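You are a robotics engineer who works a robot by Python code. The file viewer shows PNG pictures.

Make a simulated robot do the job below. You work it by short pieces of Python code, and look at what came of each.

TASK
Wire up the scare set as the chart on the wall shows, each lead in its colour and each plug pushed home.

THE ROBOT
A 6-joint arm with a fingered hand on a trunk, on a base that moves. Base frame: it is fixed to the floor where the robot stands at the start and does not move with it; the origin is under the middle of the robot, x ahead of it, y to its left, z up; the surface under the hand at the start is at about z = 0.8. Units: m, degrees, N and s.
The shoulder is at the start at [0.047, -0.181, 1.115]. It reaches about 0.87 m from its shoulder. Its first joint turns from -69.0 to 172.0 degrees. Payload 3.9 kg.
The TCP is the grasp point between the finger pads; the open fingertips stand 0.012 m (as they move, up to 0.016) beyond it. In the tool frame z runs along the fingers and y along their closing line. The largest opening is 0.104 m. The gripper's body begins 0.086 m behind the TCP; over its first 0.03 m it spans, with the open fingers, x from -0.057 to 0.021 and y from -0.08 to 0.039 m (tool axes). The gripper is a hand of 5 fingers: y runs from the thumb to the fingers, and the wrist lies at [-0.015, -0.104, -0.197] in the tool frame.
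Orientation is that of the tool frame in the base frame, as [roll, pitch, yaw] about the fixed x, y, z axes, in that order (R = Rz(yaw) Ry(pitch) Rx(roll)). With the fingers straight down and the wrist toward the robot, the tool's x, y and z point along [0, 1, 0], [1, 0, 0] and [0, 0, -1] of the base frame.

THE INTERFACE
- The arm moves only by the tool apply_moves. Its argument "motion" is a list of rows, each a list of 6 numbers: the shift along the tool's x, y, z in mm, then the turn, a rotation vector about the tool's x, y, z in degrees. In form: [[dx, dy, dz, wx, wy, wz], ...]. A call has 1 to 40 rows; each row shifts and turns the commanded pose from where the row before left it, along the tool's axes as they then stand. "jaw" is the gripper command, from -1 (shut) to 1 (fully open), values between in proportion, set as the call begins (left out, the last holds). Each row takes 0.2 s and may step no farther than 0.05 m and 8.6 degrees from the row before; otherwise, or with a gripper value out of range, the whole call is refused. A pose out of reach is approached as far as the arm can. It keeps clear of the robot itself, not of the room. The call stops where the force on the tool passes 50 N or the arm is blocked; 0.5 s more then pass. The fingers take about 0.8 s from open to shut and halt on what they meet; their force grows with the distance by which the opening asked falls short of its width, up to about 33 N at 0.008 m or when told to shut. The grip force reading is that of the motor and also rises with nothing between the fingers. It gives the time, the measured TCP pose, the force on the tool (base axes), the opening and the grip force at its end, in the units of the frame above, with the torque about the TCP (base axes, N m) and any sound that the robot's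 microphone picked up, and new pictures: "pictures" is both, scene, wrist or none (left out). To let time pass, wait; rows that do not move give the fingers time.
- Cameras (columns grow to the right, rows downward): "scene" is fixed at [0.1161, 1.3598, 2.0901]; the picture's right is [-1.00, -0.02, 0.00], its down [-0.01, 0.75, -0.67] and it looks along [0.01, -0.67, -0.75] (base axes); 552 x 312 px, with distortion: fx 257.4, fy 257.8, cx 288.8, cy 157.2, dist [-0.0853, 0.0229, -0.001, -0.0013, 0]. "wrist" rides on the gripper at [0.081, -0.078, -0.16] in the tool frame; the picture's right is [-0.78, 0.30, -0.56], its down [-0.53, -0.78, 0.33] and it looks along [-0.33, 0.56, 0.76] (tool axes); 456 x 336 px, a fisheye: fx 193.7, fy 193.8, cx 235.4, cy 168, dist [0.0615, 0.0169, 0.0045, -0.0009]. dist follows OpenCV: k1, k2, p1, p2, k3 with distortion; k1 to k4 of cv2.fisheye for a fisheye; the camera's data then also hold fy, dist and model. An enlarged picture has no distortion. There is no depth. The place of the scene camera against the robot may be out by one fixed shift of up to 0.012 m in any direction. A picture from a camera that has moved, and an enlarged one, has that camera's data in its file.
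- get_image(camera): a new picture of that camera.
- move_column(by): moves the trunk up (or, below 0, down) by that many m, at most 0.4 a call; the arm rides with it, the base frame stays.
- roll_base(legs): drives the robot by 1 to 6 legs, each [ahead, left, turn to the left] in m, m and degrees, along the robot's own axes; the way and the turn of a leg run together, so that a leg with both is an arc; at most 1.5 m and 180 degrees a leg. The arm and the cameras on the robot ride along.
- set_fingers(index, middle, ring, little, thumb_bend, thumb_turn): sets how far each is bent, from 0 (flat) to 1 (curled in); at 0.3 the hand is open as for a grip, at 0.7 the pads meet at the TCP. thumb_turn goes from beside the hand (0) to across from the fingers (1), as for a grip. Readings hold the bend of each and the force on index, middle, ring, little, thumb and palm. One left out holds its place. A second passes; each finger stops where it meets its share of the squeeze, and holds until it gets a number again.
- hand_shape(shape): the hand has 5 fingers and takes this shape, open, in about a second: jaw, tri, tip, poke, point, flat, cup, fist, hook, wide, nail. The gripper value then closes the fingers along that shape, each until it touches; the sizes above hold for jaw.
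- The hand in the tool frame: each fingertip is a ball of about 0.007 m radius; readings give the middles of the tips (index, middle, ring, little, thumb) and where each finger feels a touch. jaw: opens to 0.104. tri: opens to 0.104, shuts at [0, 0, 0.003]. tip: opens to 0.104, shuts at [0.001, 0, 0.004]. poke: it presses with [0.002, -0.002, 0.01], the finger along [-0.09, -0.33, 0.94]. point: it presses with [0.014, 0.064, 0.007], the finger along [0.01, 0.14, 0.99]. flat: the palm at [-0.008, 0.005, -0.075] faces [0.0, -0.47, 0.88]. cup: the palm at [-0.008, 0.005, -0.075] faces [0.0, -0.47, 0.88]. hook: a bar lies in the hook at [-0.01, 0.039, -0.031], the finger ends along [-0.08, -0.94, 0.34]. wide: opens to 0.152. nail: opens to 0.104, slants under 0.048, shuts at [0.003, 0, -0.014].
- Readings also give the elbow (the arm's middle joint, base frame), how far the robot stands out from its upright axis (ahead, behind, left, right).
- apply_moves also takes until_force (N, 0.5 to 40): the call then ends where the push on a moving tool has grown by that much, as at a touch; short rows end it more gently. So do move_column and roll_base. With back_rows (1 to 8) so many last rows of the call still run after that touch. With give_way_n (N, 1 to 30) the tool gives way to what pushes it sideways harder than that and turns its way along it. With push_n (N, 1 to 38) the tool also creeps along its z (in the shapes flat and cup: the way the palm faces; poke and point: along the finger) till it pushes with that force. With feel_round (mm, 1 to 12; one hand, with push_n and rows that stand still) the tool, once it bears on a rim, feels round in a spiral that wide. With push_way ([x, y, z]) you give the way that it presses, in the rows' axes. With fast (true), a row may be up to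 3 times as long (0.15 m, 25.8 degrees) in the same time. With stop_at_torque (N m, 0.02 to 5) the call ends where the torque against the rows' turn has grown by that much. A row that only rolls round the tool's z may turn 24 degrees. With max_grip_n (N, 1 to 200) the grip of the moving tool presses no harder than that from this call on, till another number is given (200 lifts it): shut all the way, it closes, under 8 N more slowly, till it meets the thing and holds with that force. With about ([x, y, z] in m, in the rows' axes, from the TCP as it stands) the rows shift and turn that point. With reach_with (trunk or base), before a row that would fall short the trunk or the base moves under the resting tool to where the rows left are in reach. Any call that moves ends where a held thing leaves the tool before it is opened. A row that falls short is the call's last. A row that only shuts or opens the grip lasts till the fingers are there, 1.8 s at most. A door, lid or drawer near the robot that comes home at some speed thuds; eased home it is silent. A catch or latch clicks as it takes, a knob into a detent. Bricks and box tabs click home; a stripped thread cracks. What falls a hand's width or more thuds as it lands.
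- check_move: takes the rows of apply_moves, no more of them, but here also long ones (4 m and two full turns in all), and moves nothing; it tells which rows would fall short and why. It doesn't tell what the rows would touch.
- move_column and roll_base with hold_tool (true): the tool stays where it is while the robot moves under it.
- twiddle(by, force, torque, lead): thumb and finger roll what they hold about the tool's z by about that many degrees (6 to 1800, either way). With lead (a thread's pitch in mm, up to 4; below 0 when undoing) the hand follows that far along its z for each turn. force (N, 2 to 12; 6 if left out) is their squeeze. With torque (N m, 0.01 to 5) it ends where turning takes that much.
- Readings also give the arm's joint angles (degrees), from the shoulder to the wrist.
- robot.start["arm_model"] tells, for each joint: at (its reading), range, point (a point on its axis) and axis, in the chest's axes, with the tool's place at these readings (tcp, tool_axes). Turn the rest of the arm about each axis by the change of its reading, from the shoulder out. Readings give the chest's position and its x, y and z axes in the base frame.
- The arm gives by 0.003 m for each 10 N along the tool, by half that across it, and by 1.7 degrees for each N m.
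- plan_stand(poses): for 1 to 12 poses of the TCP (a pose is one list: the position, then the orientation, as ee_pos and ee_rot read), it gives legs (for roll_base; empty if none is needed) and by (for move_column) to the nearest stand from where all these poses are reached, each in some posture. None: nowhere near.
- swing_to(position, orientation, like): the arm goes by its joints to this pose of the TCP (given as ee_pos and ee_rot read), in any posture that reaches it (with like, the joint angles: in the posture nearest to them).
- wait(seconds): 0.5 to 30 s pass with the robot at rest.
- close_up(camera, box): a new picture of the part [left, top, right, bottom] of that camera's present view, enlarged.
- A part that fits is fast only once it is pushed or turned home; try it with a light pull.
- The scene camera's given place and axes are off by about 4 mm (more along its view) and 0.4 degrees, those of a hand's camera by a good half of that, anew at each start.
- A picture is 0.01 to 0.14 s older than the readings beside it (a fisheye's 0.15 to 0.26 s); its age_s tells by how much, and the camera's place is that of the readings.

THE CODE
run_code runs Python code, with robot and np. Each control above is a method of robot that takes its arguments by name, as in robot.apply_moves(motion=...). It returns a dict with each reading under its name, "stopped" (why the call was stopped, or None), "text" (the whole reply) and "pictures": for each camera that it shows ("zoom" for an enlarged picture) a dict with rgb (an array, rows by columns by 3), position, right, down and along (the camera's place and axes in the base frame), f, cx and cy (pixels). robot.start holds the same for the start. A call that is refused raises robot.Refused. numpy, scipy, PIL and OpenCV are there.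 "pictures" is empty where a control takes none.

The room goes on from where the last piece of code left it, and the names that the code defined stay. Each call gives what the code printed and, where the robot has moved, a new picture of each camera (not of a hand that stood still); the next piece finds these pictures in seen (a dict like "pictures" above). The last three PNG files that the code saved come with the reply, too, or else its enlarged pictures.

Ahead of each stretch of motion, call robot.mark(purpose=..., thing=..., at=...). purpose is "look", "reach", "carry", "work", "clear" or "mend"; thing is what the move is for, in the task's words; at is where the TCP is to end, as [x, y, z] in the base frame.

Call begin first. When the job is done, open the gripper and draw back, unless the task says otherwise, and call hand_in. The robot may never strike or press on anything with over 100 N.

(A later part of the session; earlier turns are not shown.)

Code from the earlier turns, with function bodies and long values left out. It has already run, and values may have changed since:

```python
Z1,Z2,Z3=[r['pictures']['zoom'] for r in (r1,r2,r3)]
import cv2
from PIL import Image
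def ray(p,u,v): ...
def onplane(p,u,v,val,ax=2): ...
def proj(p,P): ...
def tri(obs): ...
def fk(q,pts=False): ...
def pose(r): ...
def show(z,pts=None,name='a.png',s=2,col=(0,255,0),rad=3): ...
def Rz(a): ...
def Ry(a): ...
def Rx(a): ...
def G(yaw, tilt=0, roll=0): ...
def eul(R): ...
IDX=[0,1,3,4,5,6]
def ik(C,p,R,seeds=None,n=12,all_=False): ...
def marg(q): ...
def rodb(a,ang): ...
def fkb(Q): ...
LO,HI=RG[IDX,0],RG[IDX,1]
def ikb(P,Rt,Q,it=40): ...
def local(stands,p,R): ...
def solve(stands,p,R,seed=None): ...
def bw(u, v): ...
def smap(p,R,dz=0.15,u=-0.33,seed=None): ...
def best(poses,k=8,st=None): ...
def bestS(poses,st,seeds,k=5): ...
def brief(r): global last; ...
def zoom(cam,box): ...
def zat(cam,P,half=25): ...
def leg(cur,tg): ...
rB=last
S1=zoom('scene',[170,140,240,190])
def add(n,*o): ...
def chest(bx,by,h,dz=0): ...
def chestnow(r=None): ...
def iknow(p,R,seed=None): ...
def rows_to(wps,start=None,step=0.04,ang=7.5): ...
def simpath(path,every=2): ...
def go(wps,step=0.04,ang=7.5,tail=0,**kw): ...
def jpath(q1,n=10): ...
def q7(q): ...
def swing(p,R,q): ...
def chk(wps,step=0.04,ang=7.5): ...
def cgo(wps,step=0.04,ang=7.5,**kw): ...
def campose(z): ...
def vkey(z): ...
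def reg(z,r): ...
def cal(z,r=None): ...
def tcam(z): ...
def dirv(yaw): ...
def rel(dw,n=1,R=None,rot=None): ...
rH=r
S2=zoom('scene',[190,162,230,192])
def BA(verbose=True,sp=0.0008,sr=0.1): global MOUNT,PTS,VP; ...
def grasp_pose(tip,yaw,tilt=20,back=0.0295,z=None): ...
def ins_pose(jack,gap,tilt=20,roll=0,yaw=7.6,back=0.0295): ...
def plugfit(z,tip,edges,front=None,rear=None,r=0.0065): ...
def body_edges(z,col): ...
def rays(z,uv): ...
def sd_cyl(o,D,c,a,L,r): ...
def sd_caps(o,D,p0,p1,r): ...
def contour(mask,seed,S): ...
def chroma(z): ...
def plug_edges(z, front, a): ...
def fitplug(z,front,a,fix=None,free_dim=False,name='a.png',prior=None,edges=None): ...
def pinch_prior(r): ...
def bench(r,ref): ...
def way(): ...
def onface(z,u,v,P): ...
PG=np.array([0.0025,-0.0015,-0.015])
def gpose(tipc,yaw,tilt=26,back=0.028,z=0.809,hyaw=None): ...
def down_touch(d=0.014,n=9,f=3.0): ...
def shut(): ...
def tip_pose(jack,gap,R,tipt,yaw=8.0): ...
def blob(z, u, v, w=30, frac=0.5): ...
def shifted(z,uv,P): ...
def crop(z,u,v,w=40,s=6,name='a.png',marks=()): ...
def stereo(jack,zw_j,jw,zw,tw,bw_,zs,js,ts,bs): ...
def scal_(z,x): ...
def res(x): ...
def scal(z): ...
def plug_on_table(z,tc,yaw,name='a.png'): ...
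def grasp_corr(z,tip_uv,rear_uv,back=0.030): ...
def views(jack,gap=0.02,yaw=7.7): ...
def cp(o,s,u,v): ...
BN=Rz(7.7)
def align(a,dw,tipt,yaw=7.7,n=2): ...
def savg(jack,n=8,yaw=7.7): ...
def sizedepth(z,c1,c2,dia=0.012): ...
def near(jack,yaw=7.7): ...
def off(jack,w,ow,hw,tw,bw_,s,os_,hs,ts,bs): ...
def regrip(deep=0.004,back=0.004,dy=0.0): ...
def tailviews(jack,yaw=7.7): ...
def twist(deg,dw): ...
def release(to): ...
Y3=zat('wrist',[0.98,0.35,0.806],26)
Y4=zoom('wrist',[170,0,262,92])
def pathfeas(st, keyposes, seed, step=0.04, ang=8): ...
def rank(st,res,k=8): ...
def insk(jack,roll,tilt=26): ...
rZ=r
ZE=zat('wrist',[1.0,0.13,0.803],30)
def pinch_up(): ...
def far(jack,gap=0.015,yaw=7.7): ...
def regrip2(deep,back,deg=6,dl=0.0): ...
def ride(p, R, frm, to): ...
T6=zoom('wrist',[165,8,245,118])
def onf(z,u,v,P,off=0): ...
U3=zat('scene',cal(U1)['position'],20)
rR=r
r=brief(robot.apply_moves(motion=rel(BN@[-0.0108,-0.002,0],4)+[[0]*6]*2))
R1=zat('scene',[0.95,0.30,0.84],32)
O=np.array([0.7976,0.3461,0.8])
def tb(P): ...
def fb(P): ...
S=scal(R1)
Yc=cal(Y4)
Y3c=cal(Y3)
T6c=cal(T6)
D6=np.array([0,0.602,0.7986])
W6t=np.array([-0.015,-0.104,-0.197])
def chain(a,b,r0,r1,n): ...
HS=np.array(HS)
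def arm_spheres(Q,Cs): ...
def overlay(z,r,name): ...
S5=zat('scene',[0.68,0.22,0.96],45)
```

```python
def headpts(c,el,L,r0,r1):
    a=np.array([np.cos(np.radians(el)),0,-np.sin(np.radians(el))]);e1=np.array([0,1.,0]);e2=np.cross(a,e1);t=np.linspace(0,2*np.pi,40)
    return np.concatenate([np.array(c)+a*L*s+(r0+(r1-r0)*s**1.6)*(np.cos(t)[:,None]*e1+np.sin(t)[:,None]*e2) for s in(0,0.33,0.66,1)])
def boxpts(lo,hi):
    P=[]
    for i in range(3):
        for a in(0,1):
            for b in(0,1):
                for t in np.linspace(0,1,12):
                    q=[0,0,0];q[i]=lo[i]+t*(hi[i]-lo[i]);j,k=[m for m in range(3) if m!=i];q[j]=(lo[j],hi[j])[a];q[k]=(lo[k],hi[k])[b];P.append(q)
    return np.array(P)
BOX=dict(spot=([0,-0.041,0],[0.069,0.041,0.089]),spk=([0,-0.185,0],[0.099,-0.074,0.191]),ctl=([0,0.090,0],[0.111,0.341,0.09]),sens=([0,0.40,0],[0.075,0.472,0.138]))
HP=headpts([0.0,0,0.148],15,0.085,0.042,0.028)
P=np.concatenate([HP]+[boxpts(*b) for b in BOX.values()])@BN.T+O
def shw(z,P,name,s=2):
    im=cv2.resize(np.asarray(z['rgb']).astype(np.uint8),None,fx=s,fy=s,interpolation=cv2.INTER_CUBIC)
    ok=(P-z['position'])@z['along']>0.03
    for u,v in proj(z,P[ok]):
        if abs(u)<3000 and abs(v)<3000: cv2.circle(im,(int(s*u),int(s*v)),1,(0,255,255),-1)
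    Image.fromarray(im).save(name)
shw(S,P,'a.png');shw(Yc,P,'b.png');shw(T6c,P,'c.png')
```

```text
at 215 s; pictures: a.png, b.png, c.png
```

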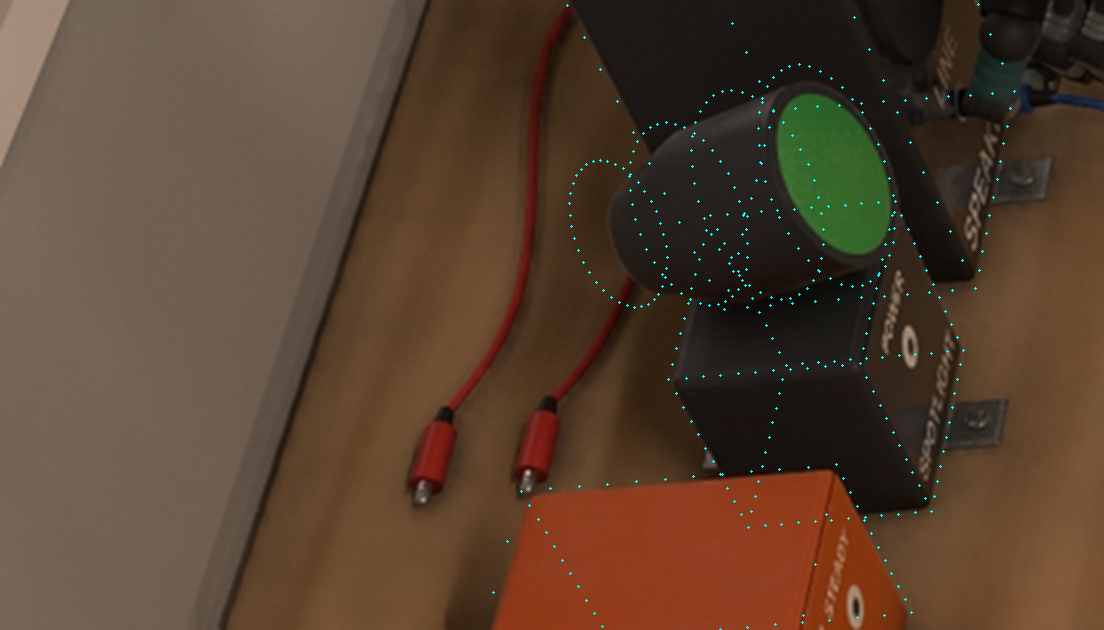

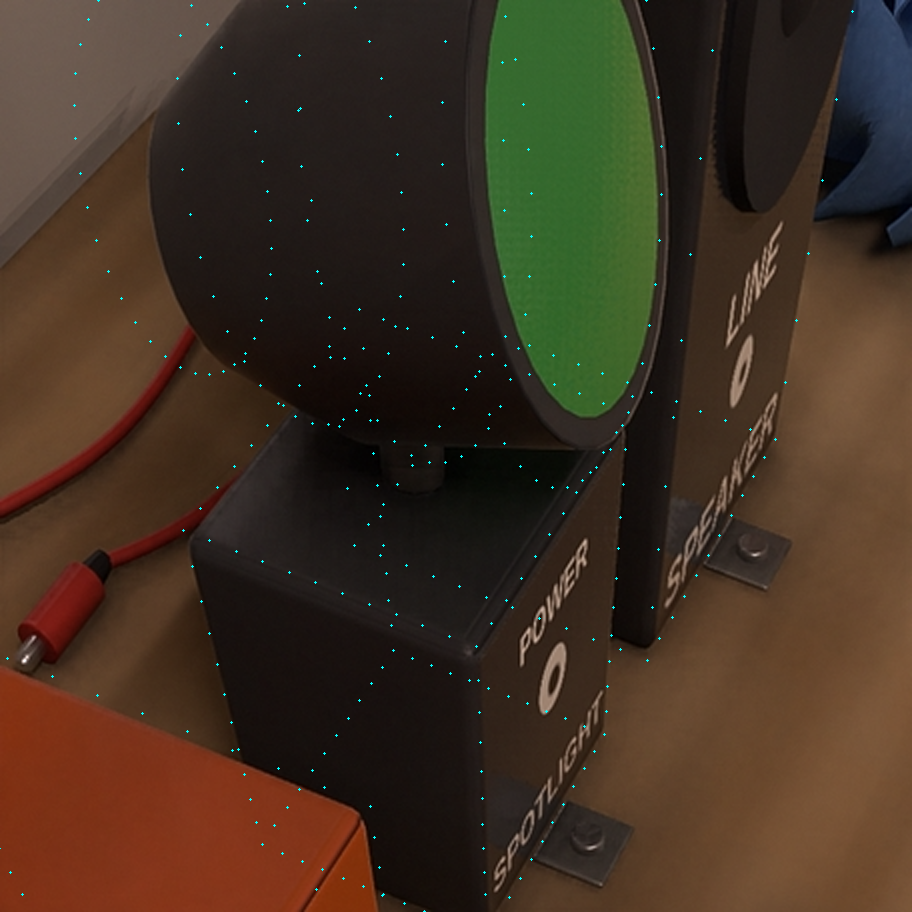

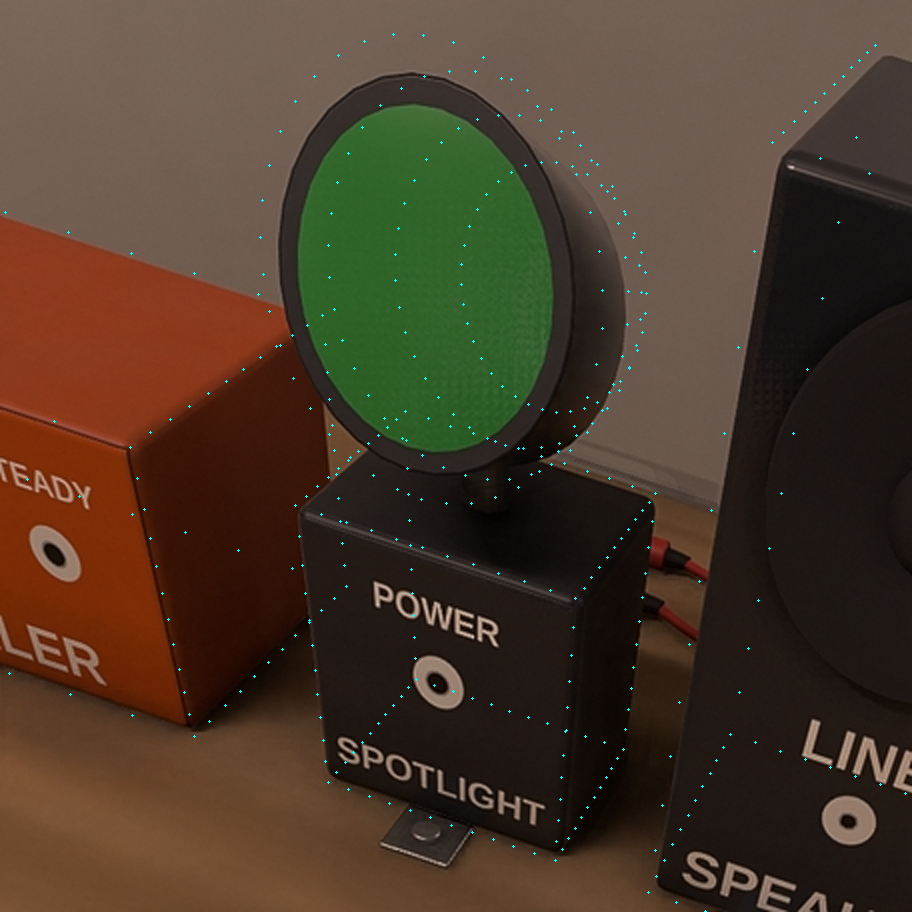

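```python
HC=np.array([0.0,0,0.147]);HA=np.array([np.cos(np.radians(17)),0,-np.sin(np.radians(17))])
def sdf(Pw,cyl=False,parts=False):
    P=(Pw-O)@BN;out=[]
    for lo,hi in BOX.values():
        lo=np.array(lo,float);hi=np.array(hi,float);lo[2]=-1;q=np.maximum(lo-P,P-hi);out.append(np.linalg.norm(np.maximum(q,0),axis=-1)+np.minimum(q.max(-1),0))
    w=P-HC;s=w@HA;rr=np.linalg.norm(w-s[...,None]*HA,axis=-1);R_=0.038 if cyl else 0.038-0.012*np.clip(s/0.073,0,1)**1.6
    q=np.stack([np.maximum(-s-0.002,s-0.073),rr-R_],-1);out.append(np.linalg.norm(np.maximum(q,0),axis=-1)+np.minimum(q.max(-1),0))
    out.append(0.259-P[...,0])
    out=np.stack(out,-1);return out if parts else out.min(-1)
OBN=list(BOX)+['head','wall']
HS2=np.array([h for h in HS if h[3]<0.03]+chain(W6t+D6*0.07,W6t+D6*0.035,0.031,0.032,3)+[(*W6t,0.040)]+chain([-0.048,0.012,-0.085],[-0.036,-0.04,-0.125],0.014,0.016,4))
def handclear(p,R,cyl=False):
    d=sdf(HS2[:,:3]@R.T+p,cyl,True)-HS2[:,3:4];i,j=np.unravel_index(d.argmin(),d.shape);return round(d.min()*1000),OBN[j],HS2[i,:3].round(3).tolist()
RP={1:fb([0.1958,-0.003,0.009]),2:fb([0.1555,-0.006,0.009])}
for k in (2,1):
    print('plug',k)
    for dy in (0,-15,-25,-40,-60,-90):
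        row=[]
        for tl in (-10,0,10,20):
            for rl in (0,8):
                R=G(98.5+dy,tl,rl);c=handclear(RP[k]-R@PG,R);row.append('%4d%-5s'%(c[0],c[1]))
        print('%4d'%dy,' '.join(row))
```

```text
plug 2
   0  -24head    -3head   -19head     1head   -22spk    -21spk    -52spk    -44spk  
 -15  -18head     1head   -26head    -5head   -23head    -4head   -23spk    -29spk  
 -25   -9head     7head   -25head    -6head   -33head   -13head   -27head   -12spk  
 -40    8head    18head   -15head    -2head   -33head   -19head   -47head   -29head 
 -60   30head    22wall     8head    11head   -16head   -13head   -37head   -33head 
 -90  -26wall   -26wall     0wall     0wall    11spot    11spot    -2spot    -4head 
plug 1
   0    4head     5wall     7head     4wall   -19spk    -10spk    -45spk    -21spk  
 -15    8wall     4wall     3head     6wall    -1head     4spk    -20spk    -26spk  
 -25    9wall     6wall     8head     8wall    -7head    10wall   -13head    -9spk  
 -40   14wall    11wall    17wall    15wall    -2head    15head   -25head    -2head 
 -60   -8wall   -19wall    14wall     2wall    19head    24head    -8head    -2head 
 -90  -66wall   -66wall   -40wall   -40wall   -12wall   -12wall    18wall    18wall
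at 215 s; pictures: none, as the robot has not moved
```

```python
def arm_spheres(Q,Cs):
    p,R,Ps,As=fkb(Q)
    w6=Ps[:,4];a5=As[:,4];a4=As[:,3];n5=a5*np.sign(np.einsum('ni,ni->n',Ps[:,3]+0.208*a4-w6,a5))[:,None];w5=w6+0.06*n5
    el=Ps[:,2];sh=Ps[:,1]
    pts=[w5,w5+0.012*n5,w6-0.01*n5,w6+0.03*n5,w5-0.035*a4,w5-0.07*a4,w5-0.1*a4,w5-0.13*a4,w5-0.16*a4,w5-0.2*a4,w5-0.24*a4,el]+[el+(sh-el)*t for t in(0.2,0.4,0.6)]
    rad=np.array([0.039,0.037,0.04,0.038,0.034,0.03,0.03,0.03,0.035,0.038,0.042,0.055,0.05,0.05,0.05])
    P=np.stack(pts,1);return np.einsum('nij,nkj->nki',Cs[:,:3,:3],P)+Cs[:,None,:3,3],rad
def armclear(Q,Cs):
    A,ra=arm_spheres(Q,Cs);d=sdf(A);Pb=(A-O)@BN
    dt=np.hypot(np.maximum(-0.40-Pb[...,0],0),np.maximum(Pb[...,2],0))
    return (np.minimum(d,dt)-ra).min(1)
def stb(u,v,h,dz): 
    q=fb([u,v,0]);return (q[0],q[1],h,dz)
st7=np.array([stb(u,v,h,dz) for u in(-0.705,) for v in np.arange(-0.3,0.41,0.05) for h in range(30,111,10) for dz in (-0.12,-0.08,-0.04,0,0.04)])
Cs7=np.array([chest(*s) for s in st7])
for dy,tl,rl in((-25,0,4),(-35,0,4),(-35,5,5),(-45,5,4)):
    R=G(98.5+dy,tl,rl);p=RP[1]-R@PG;print(dy,tl,rl,handclear(p,R),handclear(p,R,True))
    for seed in ([60,55,40,20,-70,30.],):
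        Q,m=solve(st7,p,R,np.array(seed));c=armclear(Q,Cs7);sc=np.minimum(m/20,c/0.02);sc[m<0]=-9
        for i in np.argsort(-sc)[:5]: print('   ',st7[i].round(3),m[i].round(0),(c[i]*1000).round(0),Q[i].round(0))
```

```text
-25 0 4 (10, 'wall', [0.004, 0.045, -0.042]) (6, 'head', [-0.015, -0.104, -0.197])
    [ 0.072  0.45  60.    -0.08 ] 19.0 17.0 [ 75.  60.  21.  11. -65.  25.]
    [ 0.072  0.45  50.    -0.12 ] 16.0 17.0 [ 91.  47.  18.  -2. -68.  23.]
    [ 0.079  0.4   80.     0.   ] 21.0 13.0 [  8.  77.  23.  64. -51.  40.]
    [ 0.079  0.4   60.    -0.04 ] 11.0 15.0 [ 76.  53.  13.   3. -59.  30.]
    [ 0.086  0.351 90.     0.   ] 10.0 19.0 [ -3.  78.  12.  80. -48.  35.]
-35 0 4 (13, 'wall', [0.004, 0.045, -0.042]) (13, 'head', [-0.015, -0.104, -0.197])
    [ 0.072  0.45  60.    -0.12 ] 24.0 24.0 [ 79.  60.  26.   5. -74.  35.]
    [ 0.072  0.45  70.    -0.08 ] 23.0 22.0 [ 50.  74.  25.  29. -67.  40.]
    [  0.099   0.252 100.      0.   ] 18.0 19.0 [-35.  80.  20.  99. -49.  61.]
    [ 0.086  0.351 90.     0.   ] 17.0 24.0 [-16.  79.  19.  83. -50.  54.]
    [ 0.079  0.4   50.    -0.12 ] 18.0 17.0 [ 90.  41.  20. -11. -73.  39.]
-35 5 5 (14, 'wall', [0.004, 0.045, -0.042]) (5, 'head', [-0.015, -0.104, -0.197])
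    [ 0.079  0.4   80.     0.   ] 17.0 16.0 [ 17.  75.  19.  56. -53.  48.]
    [ 0.072  0.45  50.    -0.12 ] 19.0 14.0 [ 89.  47.  21.  -2. -71.  36.]
    [ 0.072  0.45  60.    -0.08 ] 22.0 13.0 [ 71.  60.  24.  13. -68.  38.]
    [ 0.072  0.45  80.    -0.08 ] 12.0 16.0 [ -3.  87.  14.  91. -54.  36.]
    [ 0.079  0.4   60.    -0.04 ] 15.0 11.0 [ 73.  53.  17.   5. -62.  43.]
-45 5 4 (20, 'head', [-0.015, -0.083, -0.169]) (11, 'head', [-0.015, -0.104, -0.197])
    [ 0.065  0.499 70.    -0.12 ] 28.0 22.0 [  4.  91.  30.  76. -60.  55.]
    [ 0.072  0.45  60.    -0.12 ] 30.0 20.0 [ 72.  61.  32.   9. -77.  49.]
    [ 0.072  0.45  60.    -0.08 ] 20.0 22.0 [ 73.  58.  22.   4. -69.  49.]
    [ 0.072  0.45  80.    -0.04 ] 20.0 22.0 [-10.  83.  22.  82. -52.  58.]
    [ 0.079  0.4   80.     0.   ] 22.0 18.0 [ 13.  75.  24.  52. -57.  65.]
at 215 s; pictures: none, as the robot has not moved
```

```python
sc=robot.get_image(camera='scene')['pictures']['scene']
u,v=proj(scal(sc),fb([0.12,-0.05,0.0]));print(u,v)
z=zoom('scene',[u-60,v-34,u+60,v+34])
Image.fromarray(cv2.resize(sc['rgb'],None,fx=2,fy=2,interpolation=cv2.INTER_CUBIC)).save('a.png')
show(scal(z),[RP[1],RP[2]],'b.png',2)
w=robot.get_image(camera='wrist')['pictures']['wrist'];show(w,None,'c.png',2)
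```

```text
169.73958502174406 164.3369857701746
at 215 s; pictures: a.png, b.png, c.png
```

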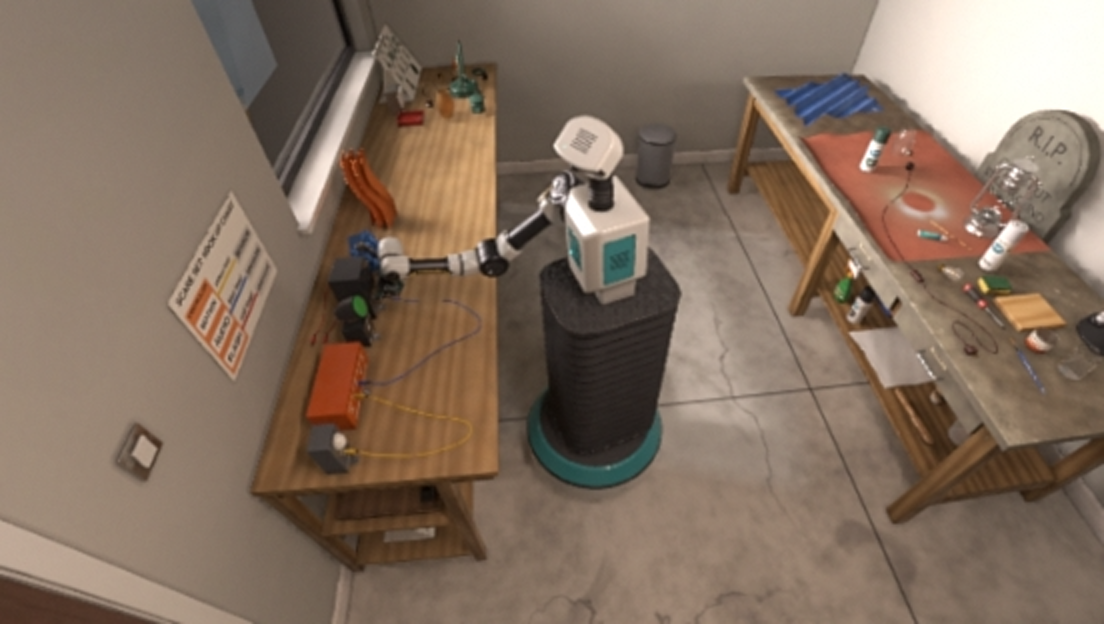

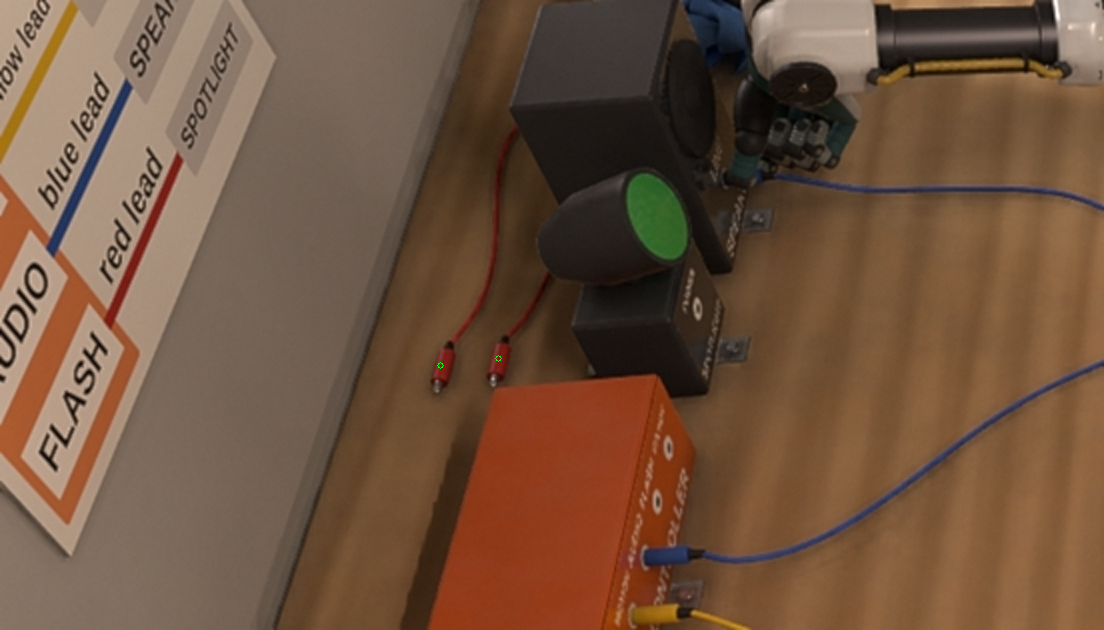

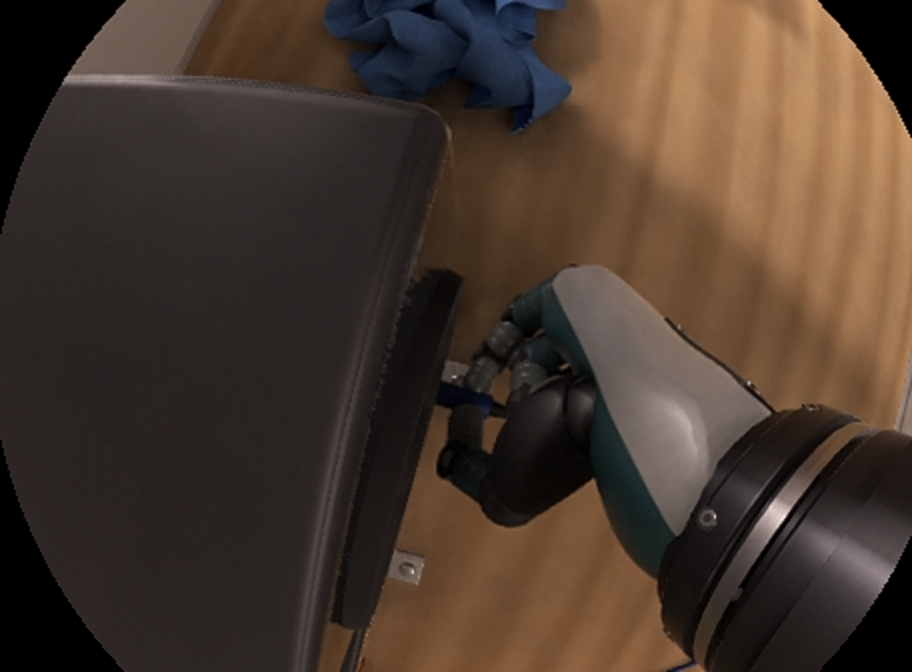

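```python
print(HS2.round(3).tolist())
for dy in (-15,-20,-25,-30,-35,-40):
  for tl in (0,5,10):
    for rl in (0,4,8):
        R=G(98.5+dy,tl,rl);p=RP[1]-R@PG
        c=[handclear(p+[0,0,h],R) for h in np.arange(0,0.25,0.01)]
        m=min(c,key=lambda t:t[0])
        if m[0]>=7: print(dy,tl,rl,c[0],m,np.argmin([t[0] for t in c]))
```

```text
[[0.002, 0.018, -0.014, 0.007], [0.002, 0.025, -0.018, 0.008], [0.002, 0.032, -0.022, 0.008], [0.002, 0.032, -0.022, 0.008], [0.003, 0.038, -0.032, 0.008], [0.004, 0.045, -0.042, 0.009], [0.004, 0.045, -0.042, 0.009], [0.006, 0.039, -0.055, 0.01], [0.008, 0.034, -0.067, 0.01], [0.01, 0.028, -0.08, 0.011], [0.002, -0.019, -0.015, 0.008], [0.002, -0.03, -0.021, 0.009], [0.002, -0.042, -0.026, 0.01], [0.002, -0.042, -0.026, 0.01], [0.002, -0.041, -0.042, 0.011], [0.002, -0.04, -0.058, 0.012], [0.002, -0.04, -0.066, 0.016], [0.002, -0.038, -0.083, 0.017], [0.002, -0.035, -0.1, 0.018], [-0.009, 0.005, -0.031, 0.008], [-0.009, 0.016, -0.034, 0.008], [-0.009, 0.028, -0.036, 0.009], [-0.009, 0.028, -0.036, 0.009], [-0.01, 0.027, -0.051, 0.01], [-0.012, 0.027, -0.065, 0.01], [-0.013, 0.026, -0.08, 0.011], [-0.026, 0.005, -0.037, 0.008], [-0.026, 0.016, -0.039, 0.008], [-0.026, 0.028, -0.042, 0.009], [-0.026, 0.028, -0.042, 0.009], [-0.027, 0.027, -0.055, 0.01], [-0.029, 0.027, -0.067, 0.01], [-0.03, 0.026, -0.08, 0.011], [-0.041, 0.005, -0.045, 0.008], [-0.041, 0.016, -0.048, 0.008], [-0.041, 0.028, -0.05, 0.009], [-0.041, 0.028, -0.05, 0.009], [-0.042, 0.027, -0.06, 0.01], [-0.044, 0.027, -0.07, 0.01], [-0.045, 0.026, -0.08, 0.011], [0.008, 0.02, -0.084, 0.016], [0.006, 0.0, -0.098, 0.018], [0.004, -0.02, -0.111, 0.019], [0.002, -0.04, -0.125, 0.021], [-0.017, 0.02, -0.084, 0.016], [-0.016, 0.0, -0.098, 0.018], [-0.016, -0.02, -0.111, 0.019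], [-0.015, -0.04, -0.125, 0.021], [-0.042, 0.02, -0.084, 0.016], [-0.039, 0.0, -0.098, 0.018], [-0.036, -0.02, -0.111, 0.019], [-0.032, -0.04, -0.125, 0.021], [0.086, -0.086, -0.171, 0.021], [0.075, -0.083, -0.168, 0.009], [0.06, -0.081, -0.165, 0.009], [0.045, -0.079, -0.162, 0.009], [0.03, -0.077, -0.158, 0.009], [0.015, -0.075, -0.155, 0.009], [-0.015, -0.062, -0.141, 0.031], [-0.015, -0.072, -0.155, 0.032], [-0.015, -0.083, -0.169, 0.032], [-0.015, -0.104, -0.197, 0.04], [-0.048, 0.012, -0.085, 0.014], [-0.044, -0.005, -0.098, 0.015], [-0.04, -0.023, -0.112, 0.015], [-0.036, -0.04, -0.125, 0.016]]
-15 0 4 (7, 'wall', [0.004, 0.045, -0.042]) (7, 'wall', [0.004, 0.045, -0.042]) 0
-15 5 4 (8, 'wall', [0.004, 0.045, -0.042]) (8, 'wall', [0.004, 0.045, -0.042]) 0
-20 0 4 (8, 'wall', [0.004, 0.045, -0.042]) (8, 'wall', [0.004, 0.045, -0.042]) 0
-20 0 8 (7, 'wall', [0.004, 0.045, -0.042]) (7, 'wall', [0.004, 0.045, -0.042]) 0
-20 5 4 (9, 'wall', [0.004, 0.045, -0.042]) (9, 'wall', [0.004, 0.045, -0.042]) 0
-20 5 8 (7, 'wall', [0.004, 0.045, -0.042]) (7, 'wall', [0.004, 0.045, -0.042]) 0
-20 10 4 (8, 'head', [-0.015, -0.104, -0.197]) (8, 'head', [-0.015, -0.104, -0.197]) 0
-20 10 8 (8, 'wall', [0.004, 0.045, -0.042]) (8, 'wall', [0.004, 0.045, -0.042]) 0
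-25 0 0 (8, 'head', [-0.015, -0.104, -0.197]) (8, 'head', [-0.015, -0.104, -0.197]) 0
-25 0 4 (10, 'wall', [0.004, 0.045, -0.042]) (10, 'wall', [0.004, 0.045, -0.042]) 0
-25 0 8 (8, 'wall', [0.004, 0.045, -0.042]) (8, 'wall', [0.004, 0.045, -0.042]) 0
-25 5 4 (11, 'wall', [0.004, 0.045, -0.042]) (11, 'wall', [0.004, 0.045, -0.042]) 0
-25 5 8 (9, 'wall', [0.004, 0.045, -0.042]) (9, 'wall', [0.004, 0.045, -0.042]) 0
-25 10 8 (10, 'wall', [0.004, 0.045, -0.042]) (10, 'wall', [0.004, 0.045, -0.042]) 0
-30 0 0 (11, 'head', [-0.015, -0.083, -0.169]) (11, 'head', [-0.015, -0.083, -0.169]) 0
-30 0 4 (11, 'wall', [0.004, 0.045, -0.042]) (11, 'wall', [0.004, 0.045, -0.042]) 0
-30 0 8 (10, 'wall', [0.004, 0.045, -0.042]) (10, 'wall', [0.004, 0.045, -0.042]) 0
-30 5 4 (12, 'head', [-0.015, -0.104, -0.197]) (12, 'head', [-0.015, -0.104, -0.197]) 0
-30 5 8 (11, 'wall', [0.004, 0.045, -0.042]) (11, 'wall', [0.004, 0.045, -0.042]) 0
-30 10 8 (12, 'wall', [0.004, 0.045, -0.042]) (12, 'wall', [0.004, 0.045, -0.042]) 0
-35 0 0 (15, 'wall', [0.004, 0.045, -0.042]) (15, 'wall', [0.004, 0.045, -0.042]) 0
-35 0 4 (13, 'wall', [0.004, 0.045, -0.042]) (13, 'wall', [0.004, 0.045, -0.042]) 0
-35 0 8 (12, 'wall', [0.004, 0.045, -0.042]) (12, 'wall', [0.004, 0.045, -0.042]) 0
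-35 5 4 (14, 'head', [-0.015, -0.083, -0.169]) (14, 'head', [-0.015, -0.083, -0.169]) 0
-35 5 8 (13, 'wall', [0.004, 0.045, -0.042]) (13, 'wall', [0.004, 0.045, -0.042]) 0
-35 10 8 (15, 'head', [-0.015, -0.104, -0.197]) (15, 'head', [-0.015, -0.104, -0.197]) 0
-40 0 0 (17, 'wall', [0.004, 0.045, -0.042]) (17, 'wall', [0.004, 0.045, -0.042]) 0
-40 0 4 (16, 'wall', [0.004, 0.045, -0.042]) (16, 'wall', [0.004, 0.045, -0.042]) 0
-40 0 8 (15, 'wall', [0.004, 0.045, -0.042]) (15, 'wall', [0.004, 0.045, -0.042]) 0
-40 5 0 (9, 'head', [-0.015, -0.083, -0.169]) (9, 'head', [-0.015, -0.083, -0.169]) 0
-40 5 4 (17, 'head', [-0.015, -0.083, -0.169]) (17, 'head', [-0.015, -0.083, -0.169]) 0
-40 5 8 (16, 'wall', [0.004, 0.045, -0.042]) (16, 'wall', [0.004, 0.045, -0.042]) 0
-40 10 8 (15, 'head', [-0.015, -0.104, -0.197]) (15, 'head', [-0.015, -0.104, -0.197]) 0
at 215 s; pictures: none, as the robot has not moved
```

```python
print(last['text'])
sc=robot.get_image(camera='scene')['pictures']['scene']
z=zoom('scene',[230,100,370,250]);Z=scal(z)
bx,by,h=0.063,0.288,22.8
pts=[[bx+r*np.cos(a),by+r*np.sin(a),zz] for r,zz in((0.27,0.1),(0.27,0.8)) for a in np.linspace(0,2*np.pi,36)]
show(Z,np.array(pts),'a.png',2,rad=2)
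```

```text
time_s: 215.2
ee_pos: [0.7984, 0.2222, 0.8394]
ee_rot: [-143.2, -18.1, -11.6]
contact_force: [5.4, 2.1, -0.7]
mean force: [4.19, 1.97, -0.26]
wrist_torque: [-0.01, 0.02, 0.07]
opening: 0.0034
grip_force: 32.9
shape: nail
bend: [0.75, 1.0, 1.0, 1.0, 1.0, 1.0]
finger forces: [28.8, 0.1, 0.0, 0.1, 30.6, 0.0]
fingertips: [[0.0041, 0.0096, -0.0138], [-0.0093, -0.0022, -0.0597], [-0.0252, -0.0037, -0.0663], [-0.0363, -0.0059, -0.0701], [0.0036, -0.0109, -0.0145]]
touch: [[0.0031, 0.0052, -0.0128], -, -, -, [0.0038, -0.0075, -0.0131]]
joint angles: [46.1, 9.7, 0.0, 59.0, -1.8, -86.8, 118.6]
elbow: [0.4, 0.1764, 1.0014]
joints allow a turn about the tool's z of: [40.0, -170.0]
trunk travel left (down, up): [-0.323, 0.135]
robot x, y, heading: [0.0631, 0.2883, 22.8]
stands out: [0.666, 0.307, 0.284, 0.419]
chest position: [0.0507, 0.2826, 1.2182]
chest axes: [[0.92, 0.3883, -0.0521], [-0.3887, 0.9213, 0.0026], [0.049, 0.0179, 0.9986]]
at 215 s; pictures: a.png
```

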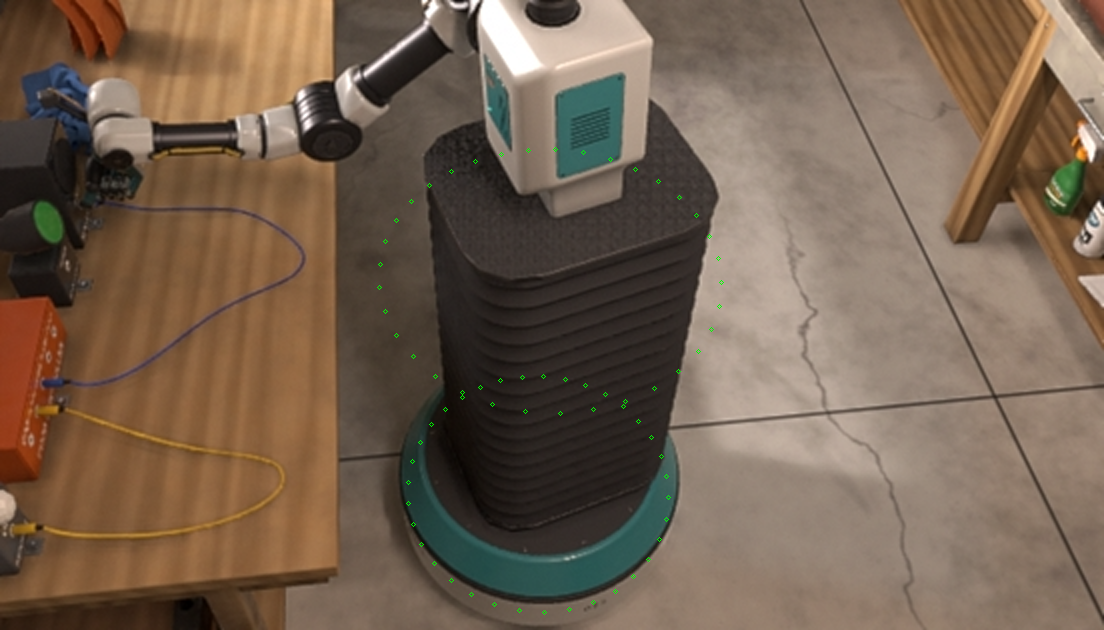

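```python
print({k:np.round(v,4) for k,v in PTS.items() if k in('FLASH','spot','AUDIO')}); print(LO,HI)
FL=np.array([0.7748,0.5147,0.851]);SP=np.array([0.7976,0.3461,0.851])
st=np.array([(*bw(u,v),h,dz) for u in(-0.305,-0.36,-0.42) for v in np.arange(0.3,0.8,0.05) for h in range(0,75,10) for dz in(0.0,0.06,0.12)])
print(len(st))
seed=[50,30,80,0,-90,100]
for nm,jk,rl in(('FLASH',FL,35),('spot35',SP,35),('spot50',SP,50),('spot0',SP,0)):
    res=pathfeas(st,insk(jk,rl),seed);print(nm);rank(st,[res],3)
    sel=np.where((st[:,2]>=50)&(np.abs(st[:,1]-0.45)<0.08))[0]
    print(' near B');rank(st[sel],[tuple(a[sel] for a in res)],4)
```

```text
{'spot': array([0.7976, 0.3461, 0.8509]), 'AUDIO': array([0.769 , 0.5592, 0.8507]), 'FLASH': array([0.775 , 0.5146, 0.8507])}
[ -66.  -23.    2. -164. -115. -172.] [170. 147. 144. 164. 115. 172.]
720
FLASH
[ 0.042  0.704 20.     0.12 ] 29.0 0.075 [([27.0, 22.0, 79.0, 13.0, -86.0, 113.0], [45.0, 18.0, 52.0, 8.0, -81.0, 108.0])]
[ 0.     0.597 40.     0.12 ] 29.0 0.077 [([15.0, 38.0, 85.0, 24.0, -84.0, 134.0], [35.0, 33.0, 59.0, 18.0, -83.0, 123.0])]
[ 0.042  0.704 30.     0.12 ] 28.0 0.087 [([11.0, 40.0, 89.0, 28.0, -82.0, 127.0], [31.0, 33.0, 66.0, 21.0, -84.0, 117.0])]
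 near B
[ 0.013  0.498 50.     0.12 ] 24.0 0.086 [([9.0, 41.0, 92.0, 23.0, -87.0, 148.0], [27.0, 36.0, 70.0, 20.0, -87.0, 137.0])]
[ 0.02   0.449 50.     0.12 ] 23.0 0.089 [([16.0, 31.0, 88.0, 14.0, -91.0, 145.0], [32.0, 30.0, 66.0, 13.0, -88.0, 137.0])]
[ 0.026  0.399 50.     0.12 ] 23.0 0.087 [([23.0, 23.0, 83.0, 6.0, -92.0, 142.0], [38.0, 23.0, 60.0, 6.0, -87.0, 137.0])]
[-0.046  0.49  50.     0.06 ] 22.0 0.067 [([23.0, 44.0, 85.0, 27.0, -92.0, 142.0], [45.0, 38.0, 57.0, 18.0, -89.0, 129.0])]
spot35
[ 0.061  0.555 30.     0.12 ] 30.0 0.082 [([10.0, 43.0, 88.0, 31.0, -80.0, 127.0], [31.0, 35.0, 65.0, 23.0, -83.0, 115.0])]
[ 0.02   0.449 40.     0.12 ] 30.0 0.074 [([13.0, 41.0, 85.0, 27.0, -82.0, 134.0], [34.0, 35.0, 59.0, 20.0, -82.0, 122.0])]
[ 0.068  0.505 20.     0.12 ] 28.0 0.08 [([28.0, 18.0, 80.0, 9.0, -87.0, 114.0], [45.0, 15.0, 53.0, 5.0, -82.0, 110.0])]
 near B
[-0.033  0.391 50.     0.06 ] 26.0 0.056 [([10.0, 59.0, 88.0, 42.0, -81.0, 146.0], [39.0, 46.0, 59.0, 27.0, -87.0, 126.0])]
[ 0.026  0.399 50.     0.12 ] 18.0 0.064 [([-5.0, 56.0, 94.0, 38.0, -76.0, 154.0], [19.0, 46.0, 72.0, 32.0, -83.0, 137.0])]
[-0.033  0.391 50.     0.12 ] 34.0 0.04 [([14.0, 47.0, 75.0, 31.0, -78.0, 138.0], [43.0, 40.0, 39.0, 20.0, -74.0, 121.0])]
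[-0.04   0.441 50.     0.12 ] 34.0 0.032 [([7.0, 55.0, 75.0, 40.0, -72.0, 138.0], [42.0, 44.0, 36.0, 24.0, -72.0, 117.0])]
spot50
[ 0.068  0.505 30.     0.12 ] 34.0 0.083 [([10.0, 44.0, 90.0, 45.0, -76.0, 130.0], [29.0, 36.0, 68.0, 38.0, -81.0, 119.0])]
[ 0.033  0.35  40.     0.12 ] 33.0 0.083 [([18.0, 33.0, 86.0, 31.0, -80.0, 138.0], [35.0, 30.0, 62.0, 28.0, -79.0, 128.0])]
[ 0.039  0.3   40.     0.12 ] 32.0 0.085 [([22.0, 25.0, 84.0, 23.0, -83.0, 138.0], [38.0, 24.0, 60.0, 22.0, -80.0, 130.0])]
 near B
[-0.033  0.391 50.     0.12 ] 33.0 0.037 [([7.0, 55.0, 76.0, 52.0, -65.0, 139.0], [39.0, 45.0, 41.0, 41.0, -70.0, 118.0])]
[ 0.026  0.399 50.     0.12 ] 12.0 0.043 [([-18.0, 69.0, 95.0, 58.0, -52.0, 160.0], [11.0, 54.0, 74.0, 53.0, -70.0, 139.0])]
[ 0.081  0.406 50.     0.12 ] -1.0 0.01 [([-30.0, 71.0, 109.0, 60.0, -47.0, 163.0], [-12.0, 67.0, 92.0, 60.0, -58.0, 156.0])]
[ 0.081  0.406 50.     0.   ] -1.0 0.017 [([-7.0, 74.0, 129.0, 71.0, -72.0, 166.0], [-1.0, 77.0, 107.0, 69.0, -69.0, 167.0])]
spot0
[ 0.055  0.605 30.     0.12 ] 30.0 0.08 [([15.0, 31.0, 79.0, -13.0, -83.0, 117.0], [35.0, 26.0, 52.0, -20.0, -80.0, 113.0])]
[ 0.048  0.654 20.     0.06 ] 29.0 0.083 [([28.0, 26.0, 80.0, -15.0, -86.0, 103.0], [48.0, 21.0, 52.0, -24.0, -81.0, 102.0])]
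[ 0.042  0.704 10.     0.   ] 29.0 0.076 [([44.0, 20.0, 77.0, -18.0, -86.0, 90.0], [62.0, 15.0, 46.0, -28.0, -80.0, 93.0])]
 near B
[ 0.013  0.498 50.     0.12 ] 22.0 0.07 [([0.0, 47.0, 84.0, 4.0, -91.0, 138.0], [25.0, 40.0, 56.0, -6.0, -87.0, 125.0])]
[ 0.02   0.449 50.     0.12 ] 20.0 0.073 [([8.0, 38.0, 82.0, -6.0, -95.0, 134.0], [30.0, 34.0, 54.0, -12.0, -90.0, 126.0])]
[-0.046  0.49  50.     0.06 ] 22.0 0.049 [([14.0, 51.0, 78.0, 6.0, -93.0, 130.0], [45.0, 41.0, 40.0, -11.0, -84.0, 117.0])]
[-0.04   0.441 50.     0.06 ] 19.0 0.051 [([22.0, 43.0, 76.0, -3.0, -96.0, 126.0], [49.0, 36.0, 39.0, -16.0, -86.0, 119.0])]
at 215 s; pictures: none, as the robot has not moved
```

```python
Rg=G(98.5-30,3,4);pg=RP[1]-Rg@PG
print(pg,handclear(pg,Rg))
for S in [(0.072,0.45,60),(0.072,0.45,65),(0.072,0.45,70),(0.085,0.40,60),(0.078,0.48,55),(0.08,0.46,60)]:
  print(S,'u',(Rz(-7.7)[:2,:2]@(np.array(S[:2])-[0.442,0])).round(3))
  for dz in (0.098,0.04,-0.02,-0.08,-0.12):
    out=[]
    for h in (0.24,0.16,0.08,0.0):
        stn=np.array([(*S,dz)]);Q,m=solve(stn,pg+[0,0,h],Rg,np.array([70,60,30,5,-74,40.]))
        ac=armclear(Q,np.array([chest(*stn[0])]))[0]
        out.append((h,int(m[0]),int(Q[0][2]),int(ac*1000)) if m[0]>0 else None)
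    print('  ',dz,out)
```

```text
[0.9918 0.3676 0.7938] (12, 'wall', [0.004, 0.045, -0.042])
(0.072, 0.45, 60) u [-0.306  0.496]
   0.098 [None, None, None, None]
   0.04 [None, None, None, None]
   -0.02 [None, None, None, None]
   -0.08 [None, None, (0.08, 17, 19, 58), (0.0, 24, 26, 9)]
   -0.12 [None, None, (0.08, 16, 18, 56), (0.0, 33, 35, 3)]
(0.072, 0.45, 65) u [-0.306  0.496]
   0.098 [None, None, None, None]
   0.04 [None, None, None, None]
   -0.02 [None, None, None, None]
   -0.08 [None, None, (0.08, 22, 24, 53), (0.0, 31, 33, 0)]
   -0.12 [None, None, (0.08, 14, 16, 60), (0.0, 38, 40, -8)]
(0.072, 0.45, 70) u [-0.306  0.496]
   0.098 [None, None, None, None]
   0.04 [None, None, None, None]
   -0.02 [None, None, (0.08, 18, 20, 64), None]
   -0.08 [None, None, (0.08, 25, 27, 49), (0.0, 1, 3, 14)]
   -0.12 [None, None, None, None]
(0.085, 0.4, 60) u [-0.3    0.444]
   0.098 [None, None, None, None]
   0.04 [None, (0.16, 8, 10, 115), None, None]
   -0.02 [None, (0.16, 23, 25, 102), (0.08, 30, 32, 43), (0.0, 20, 22, 4)]
   -0.08 [None, (0.16, 20, 22, 95), (0.08, 32, 39, 26), (0.0, 39, 42, -14)]
   -0.12 [None, (0.16, 4, 6, 109), (0.08, 28, 39, 22), (0.0, 33, 48, -16)]
(0.078, 0.48, 55) u [-0.296  0.524]
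   0.098 [None, None, None, None]
   0.04 [None, None, None, None]
   -0.02 [None, None, None, None]
   -0.08 [None, None, (0.08, 21, 23, 55), (0.0, 26, 28, 11)]
   -0.12 [None, None, (0.08, 22, 24, 51), (0.0, 34, 36, 6)]
(0.08, 0.46, 60) u [-0.297  0.504]
   0.098 [None, None, None, None]
   0.04 [None, None, None, None]
   -0.02 [None, (0.16, 8, 10, 108), (0.08, 24, 26, 56), None]
   -0.08 [None, None, (0.08, 32, 34, 40), (0.0, 36, 38, -3)]
   -0.12 [None, None, (0.08, 30, 32, 38), (0.0, 38, 44, -8)]
at 215 s; pictures: none, as the robot has not moved
```

```python
st=np.array([(*bw(u,v),h,dz) for u in(-0.298,) for v in np.arange(0.38,0.66,0.02) for h in range(35,80,5) for dz in(0.02,-0.02,-0.05,-0.08,-0.11,-0.15,-0.2)])
Cs=np.array([chest(*s) for s in st]);print(len(st))
best=[]
for dy in(-20,-25,-30,-35):
  for tl in(0,5,10):
    for rl in(2,5,8):
        R=G(98.5+dy,tl,rl);p=RP[1]-R@PG;hc=handclear(p,R)[0]
        if hc<8: continue
        Q,m=solve(st,p,R,np.array([75,55,35,5,-74,40.]));Q2,m2=solve(st,p+[-0.01,0,0.08],R,np.array([75,55,35,5,-74,40.]))
        ac=armclear(Q,Cs)*1000;mm=np.minimum(m,m2);sc=np.minimum(ac/15,mm/20);sc[mm<0]=-9
        i=sc.argmax();best.append((min(sc[i],hc/11),dy,tl,rl,hc,st[i].round(3),int(ac[i]),int(m[i]),int(m2[i]),Q[i].round(0)))
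for b in sorted(best,key=lambda t:-t[0])[:14]: print(b)
```

```text
945
(1.2727272727272727, -35, 0, 2, 14, array([ 0.076,  0.496, 60.   , -0.11 ]), 20, 34, 31, array([ 59.,  68.,  37.,  21., -74.,  38.]))
(1.1818181818181819, -35, 0, 5, 13, array([ 0.079,  0.477, 60.   , -0.11 ]), 23, 26, 29, array([ 72.,  63.,  29.,  12., -74.,  34.]))
(np.float64(1.1070629787156787), -35, 5, 5, 14, array([ 0.076,  0.496, 60.   , -0.08 ]), 16, 24, 34, array([ 65.,  65.,  26.,  21., -67.,  35.]))
(1.0909090909090908, -35, 0, 8, 12, array([ 0.079,  0.477, 70.   , -0.15 ]), 21, 27, 24, array([  5.,  95.,  30.,  85., -66.,  41.]))
(np.float64(1.0575757900511291), -30, 0, 2, 12, array([ 0.081,  0.457, 45.   , -0.11 ]), 15, 26, 31, array([ 83.,  41.,  29.,  -4., -72.,  32.]))
(np.float64(1.038636926741296), -35, 5, 8, 13, array([ 0.079,  0.477, 60.   , -0.11 ]), 17, 20, 25, array([ 78.,  64.,  23.,  13., -72.,  32.]))
(1.0, -30, 0, 5, 11, array([ 0.079,  0.477, 55.   , -0.11 ]), 20, 24, 28, array([ 79.,  57.,  27.,   7., -73.,  28.]))
(np.float64(0.9696332449495609), -30, 5, 5, 12, array([ 0.076,  0.496, 50.   , -0.11 ]), 14, 20, 26, array([ 85.,  52.,  22.,   6., -69.,  26.]))
(np.float64(0.9603166662231156), -30, 5, 8, 11, array([ 0.079,  0.477, 60.   , -0.11 ]), 14, 19, 25, array([ 80.,  64.,  21.,  15., -71.,  26.]))
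(0.9090909090909091, -30, 0, 8, 10, array([ 0.079,  0.477, 70.   , -0.15 ]), 16, 27, 24, array([ 11.,  94.,  30.,  81., -66.,  35.]))
(np.float64(0.8970555723656163), -25, 5, 5, 10, array([ 0.079,  0.477, 70.   , -0.2  ]), 13, 22, 28, array([ 86.,  82.,  24.,  22., -77.,  15.]))
(np.float64(0.8632578782062084), -25, 0, 2, 10, array([ 0.081,  0.457, 45.   , -0.08 ]), 12, 18, 31, array([ 83.,  40.,  21.,  -3., -64.,  27.]))
(np.float64(0.8444863177480679), -35, 10, 8, 15, array([ 0.076,  0.496, 70.   , -0.11 ]), 14, 16, 20, array([ 50.,  82.,  19.,  48., -65.,  31.]))
(0.8181818181818182, -25, 0, 5, 9, array([ 0.076,  0.496, 65.   , -0.11 ]), 18, 24, 26, array([ 60.,  74.,  26.,  31., -69.,  22.]))
at 215 s; pictures: none, as the robot has not moved
```

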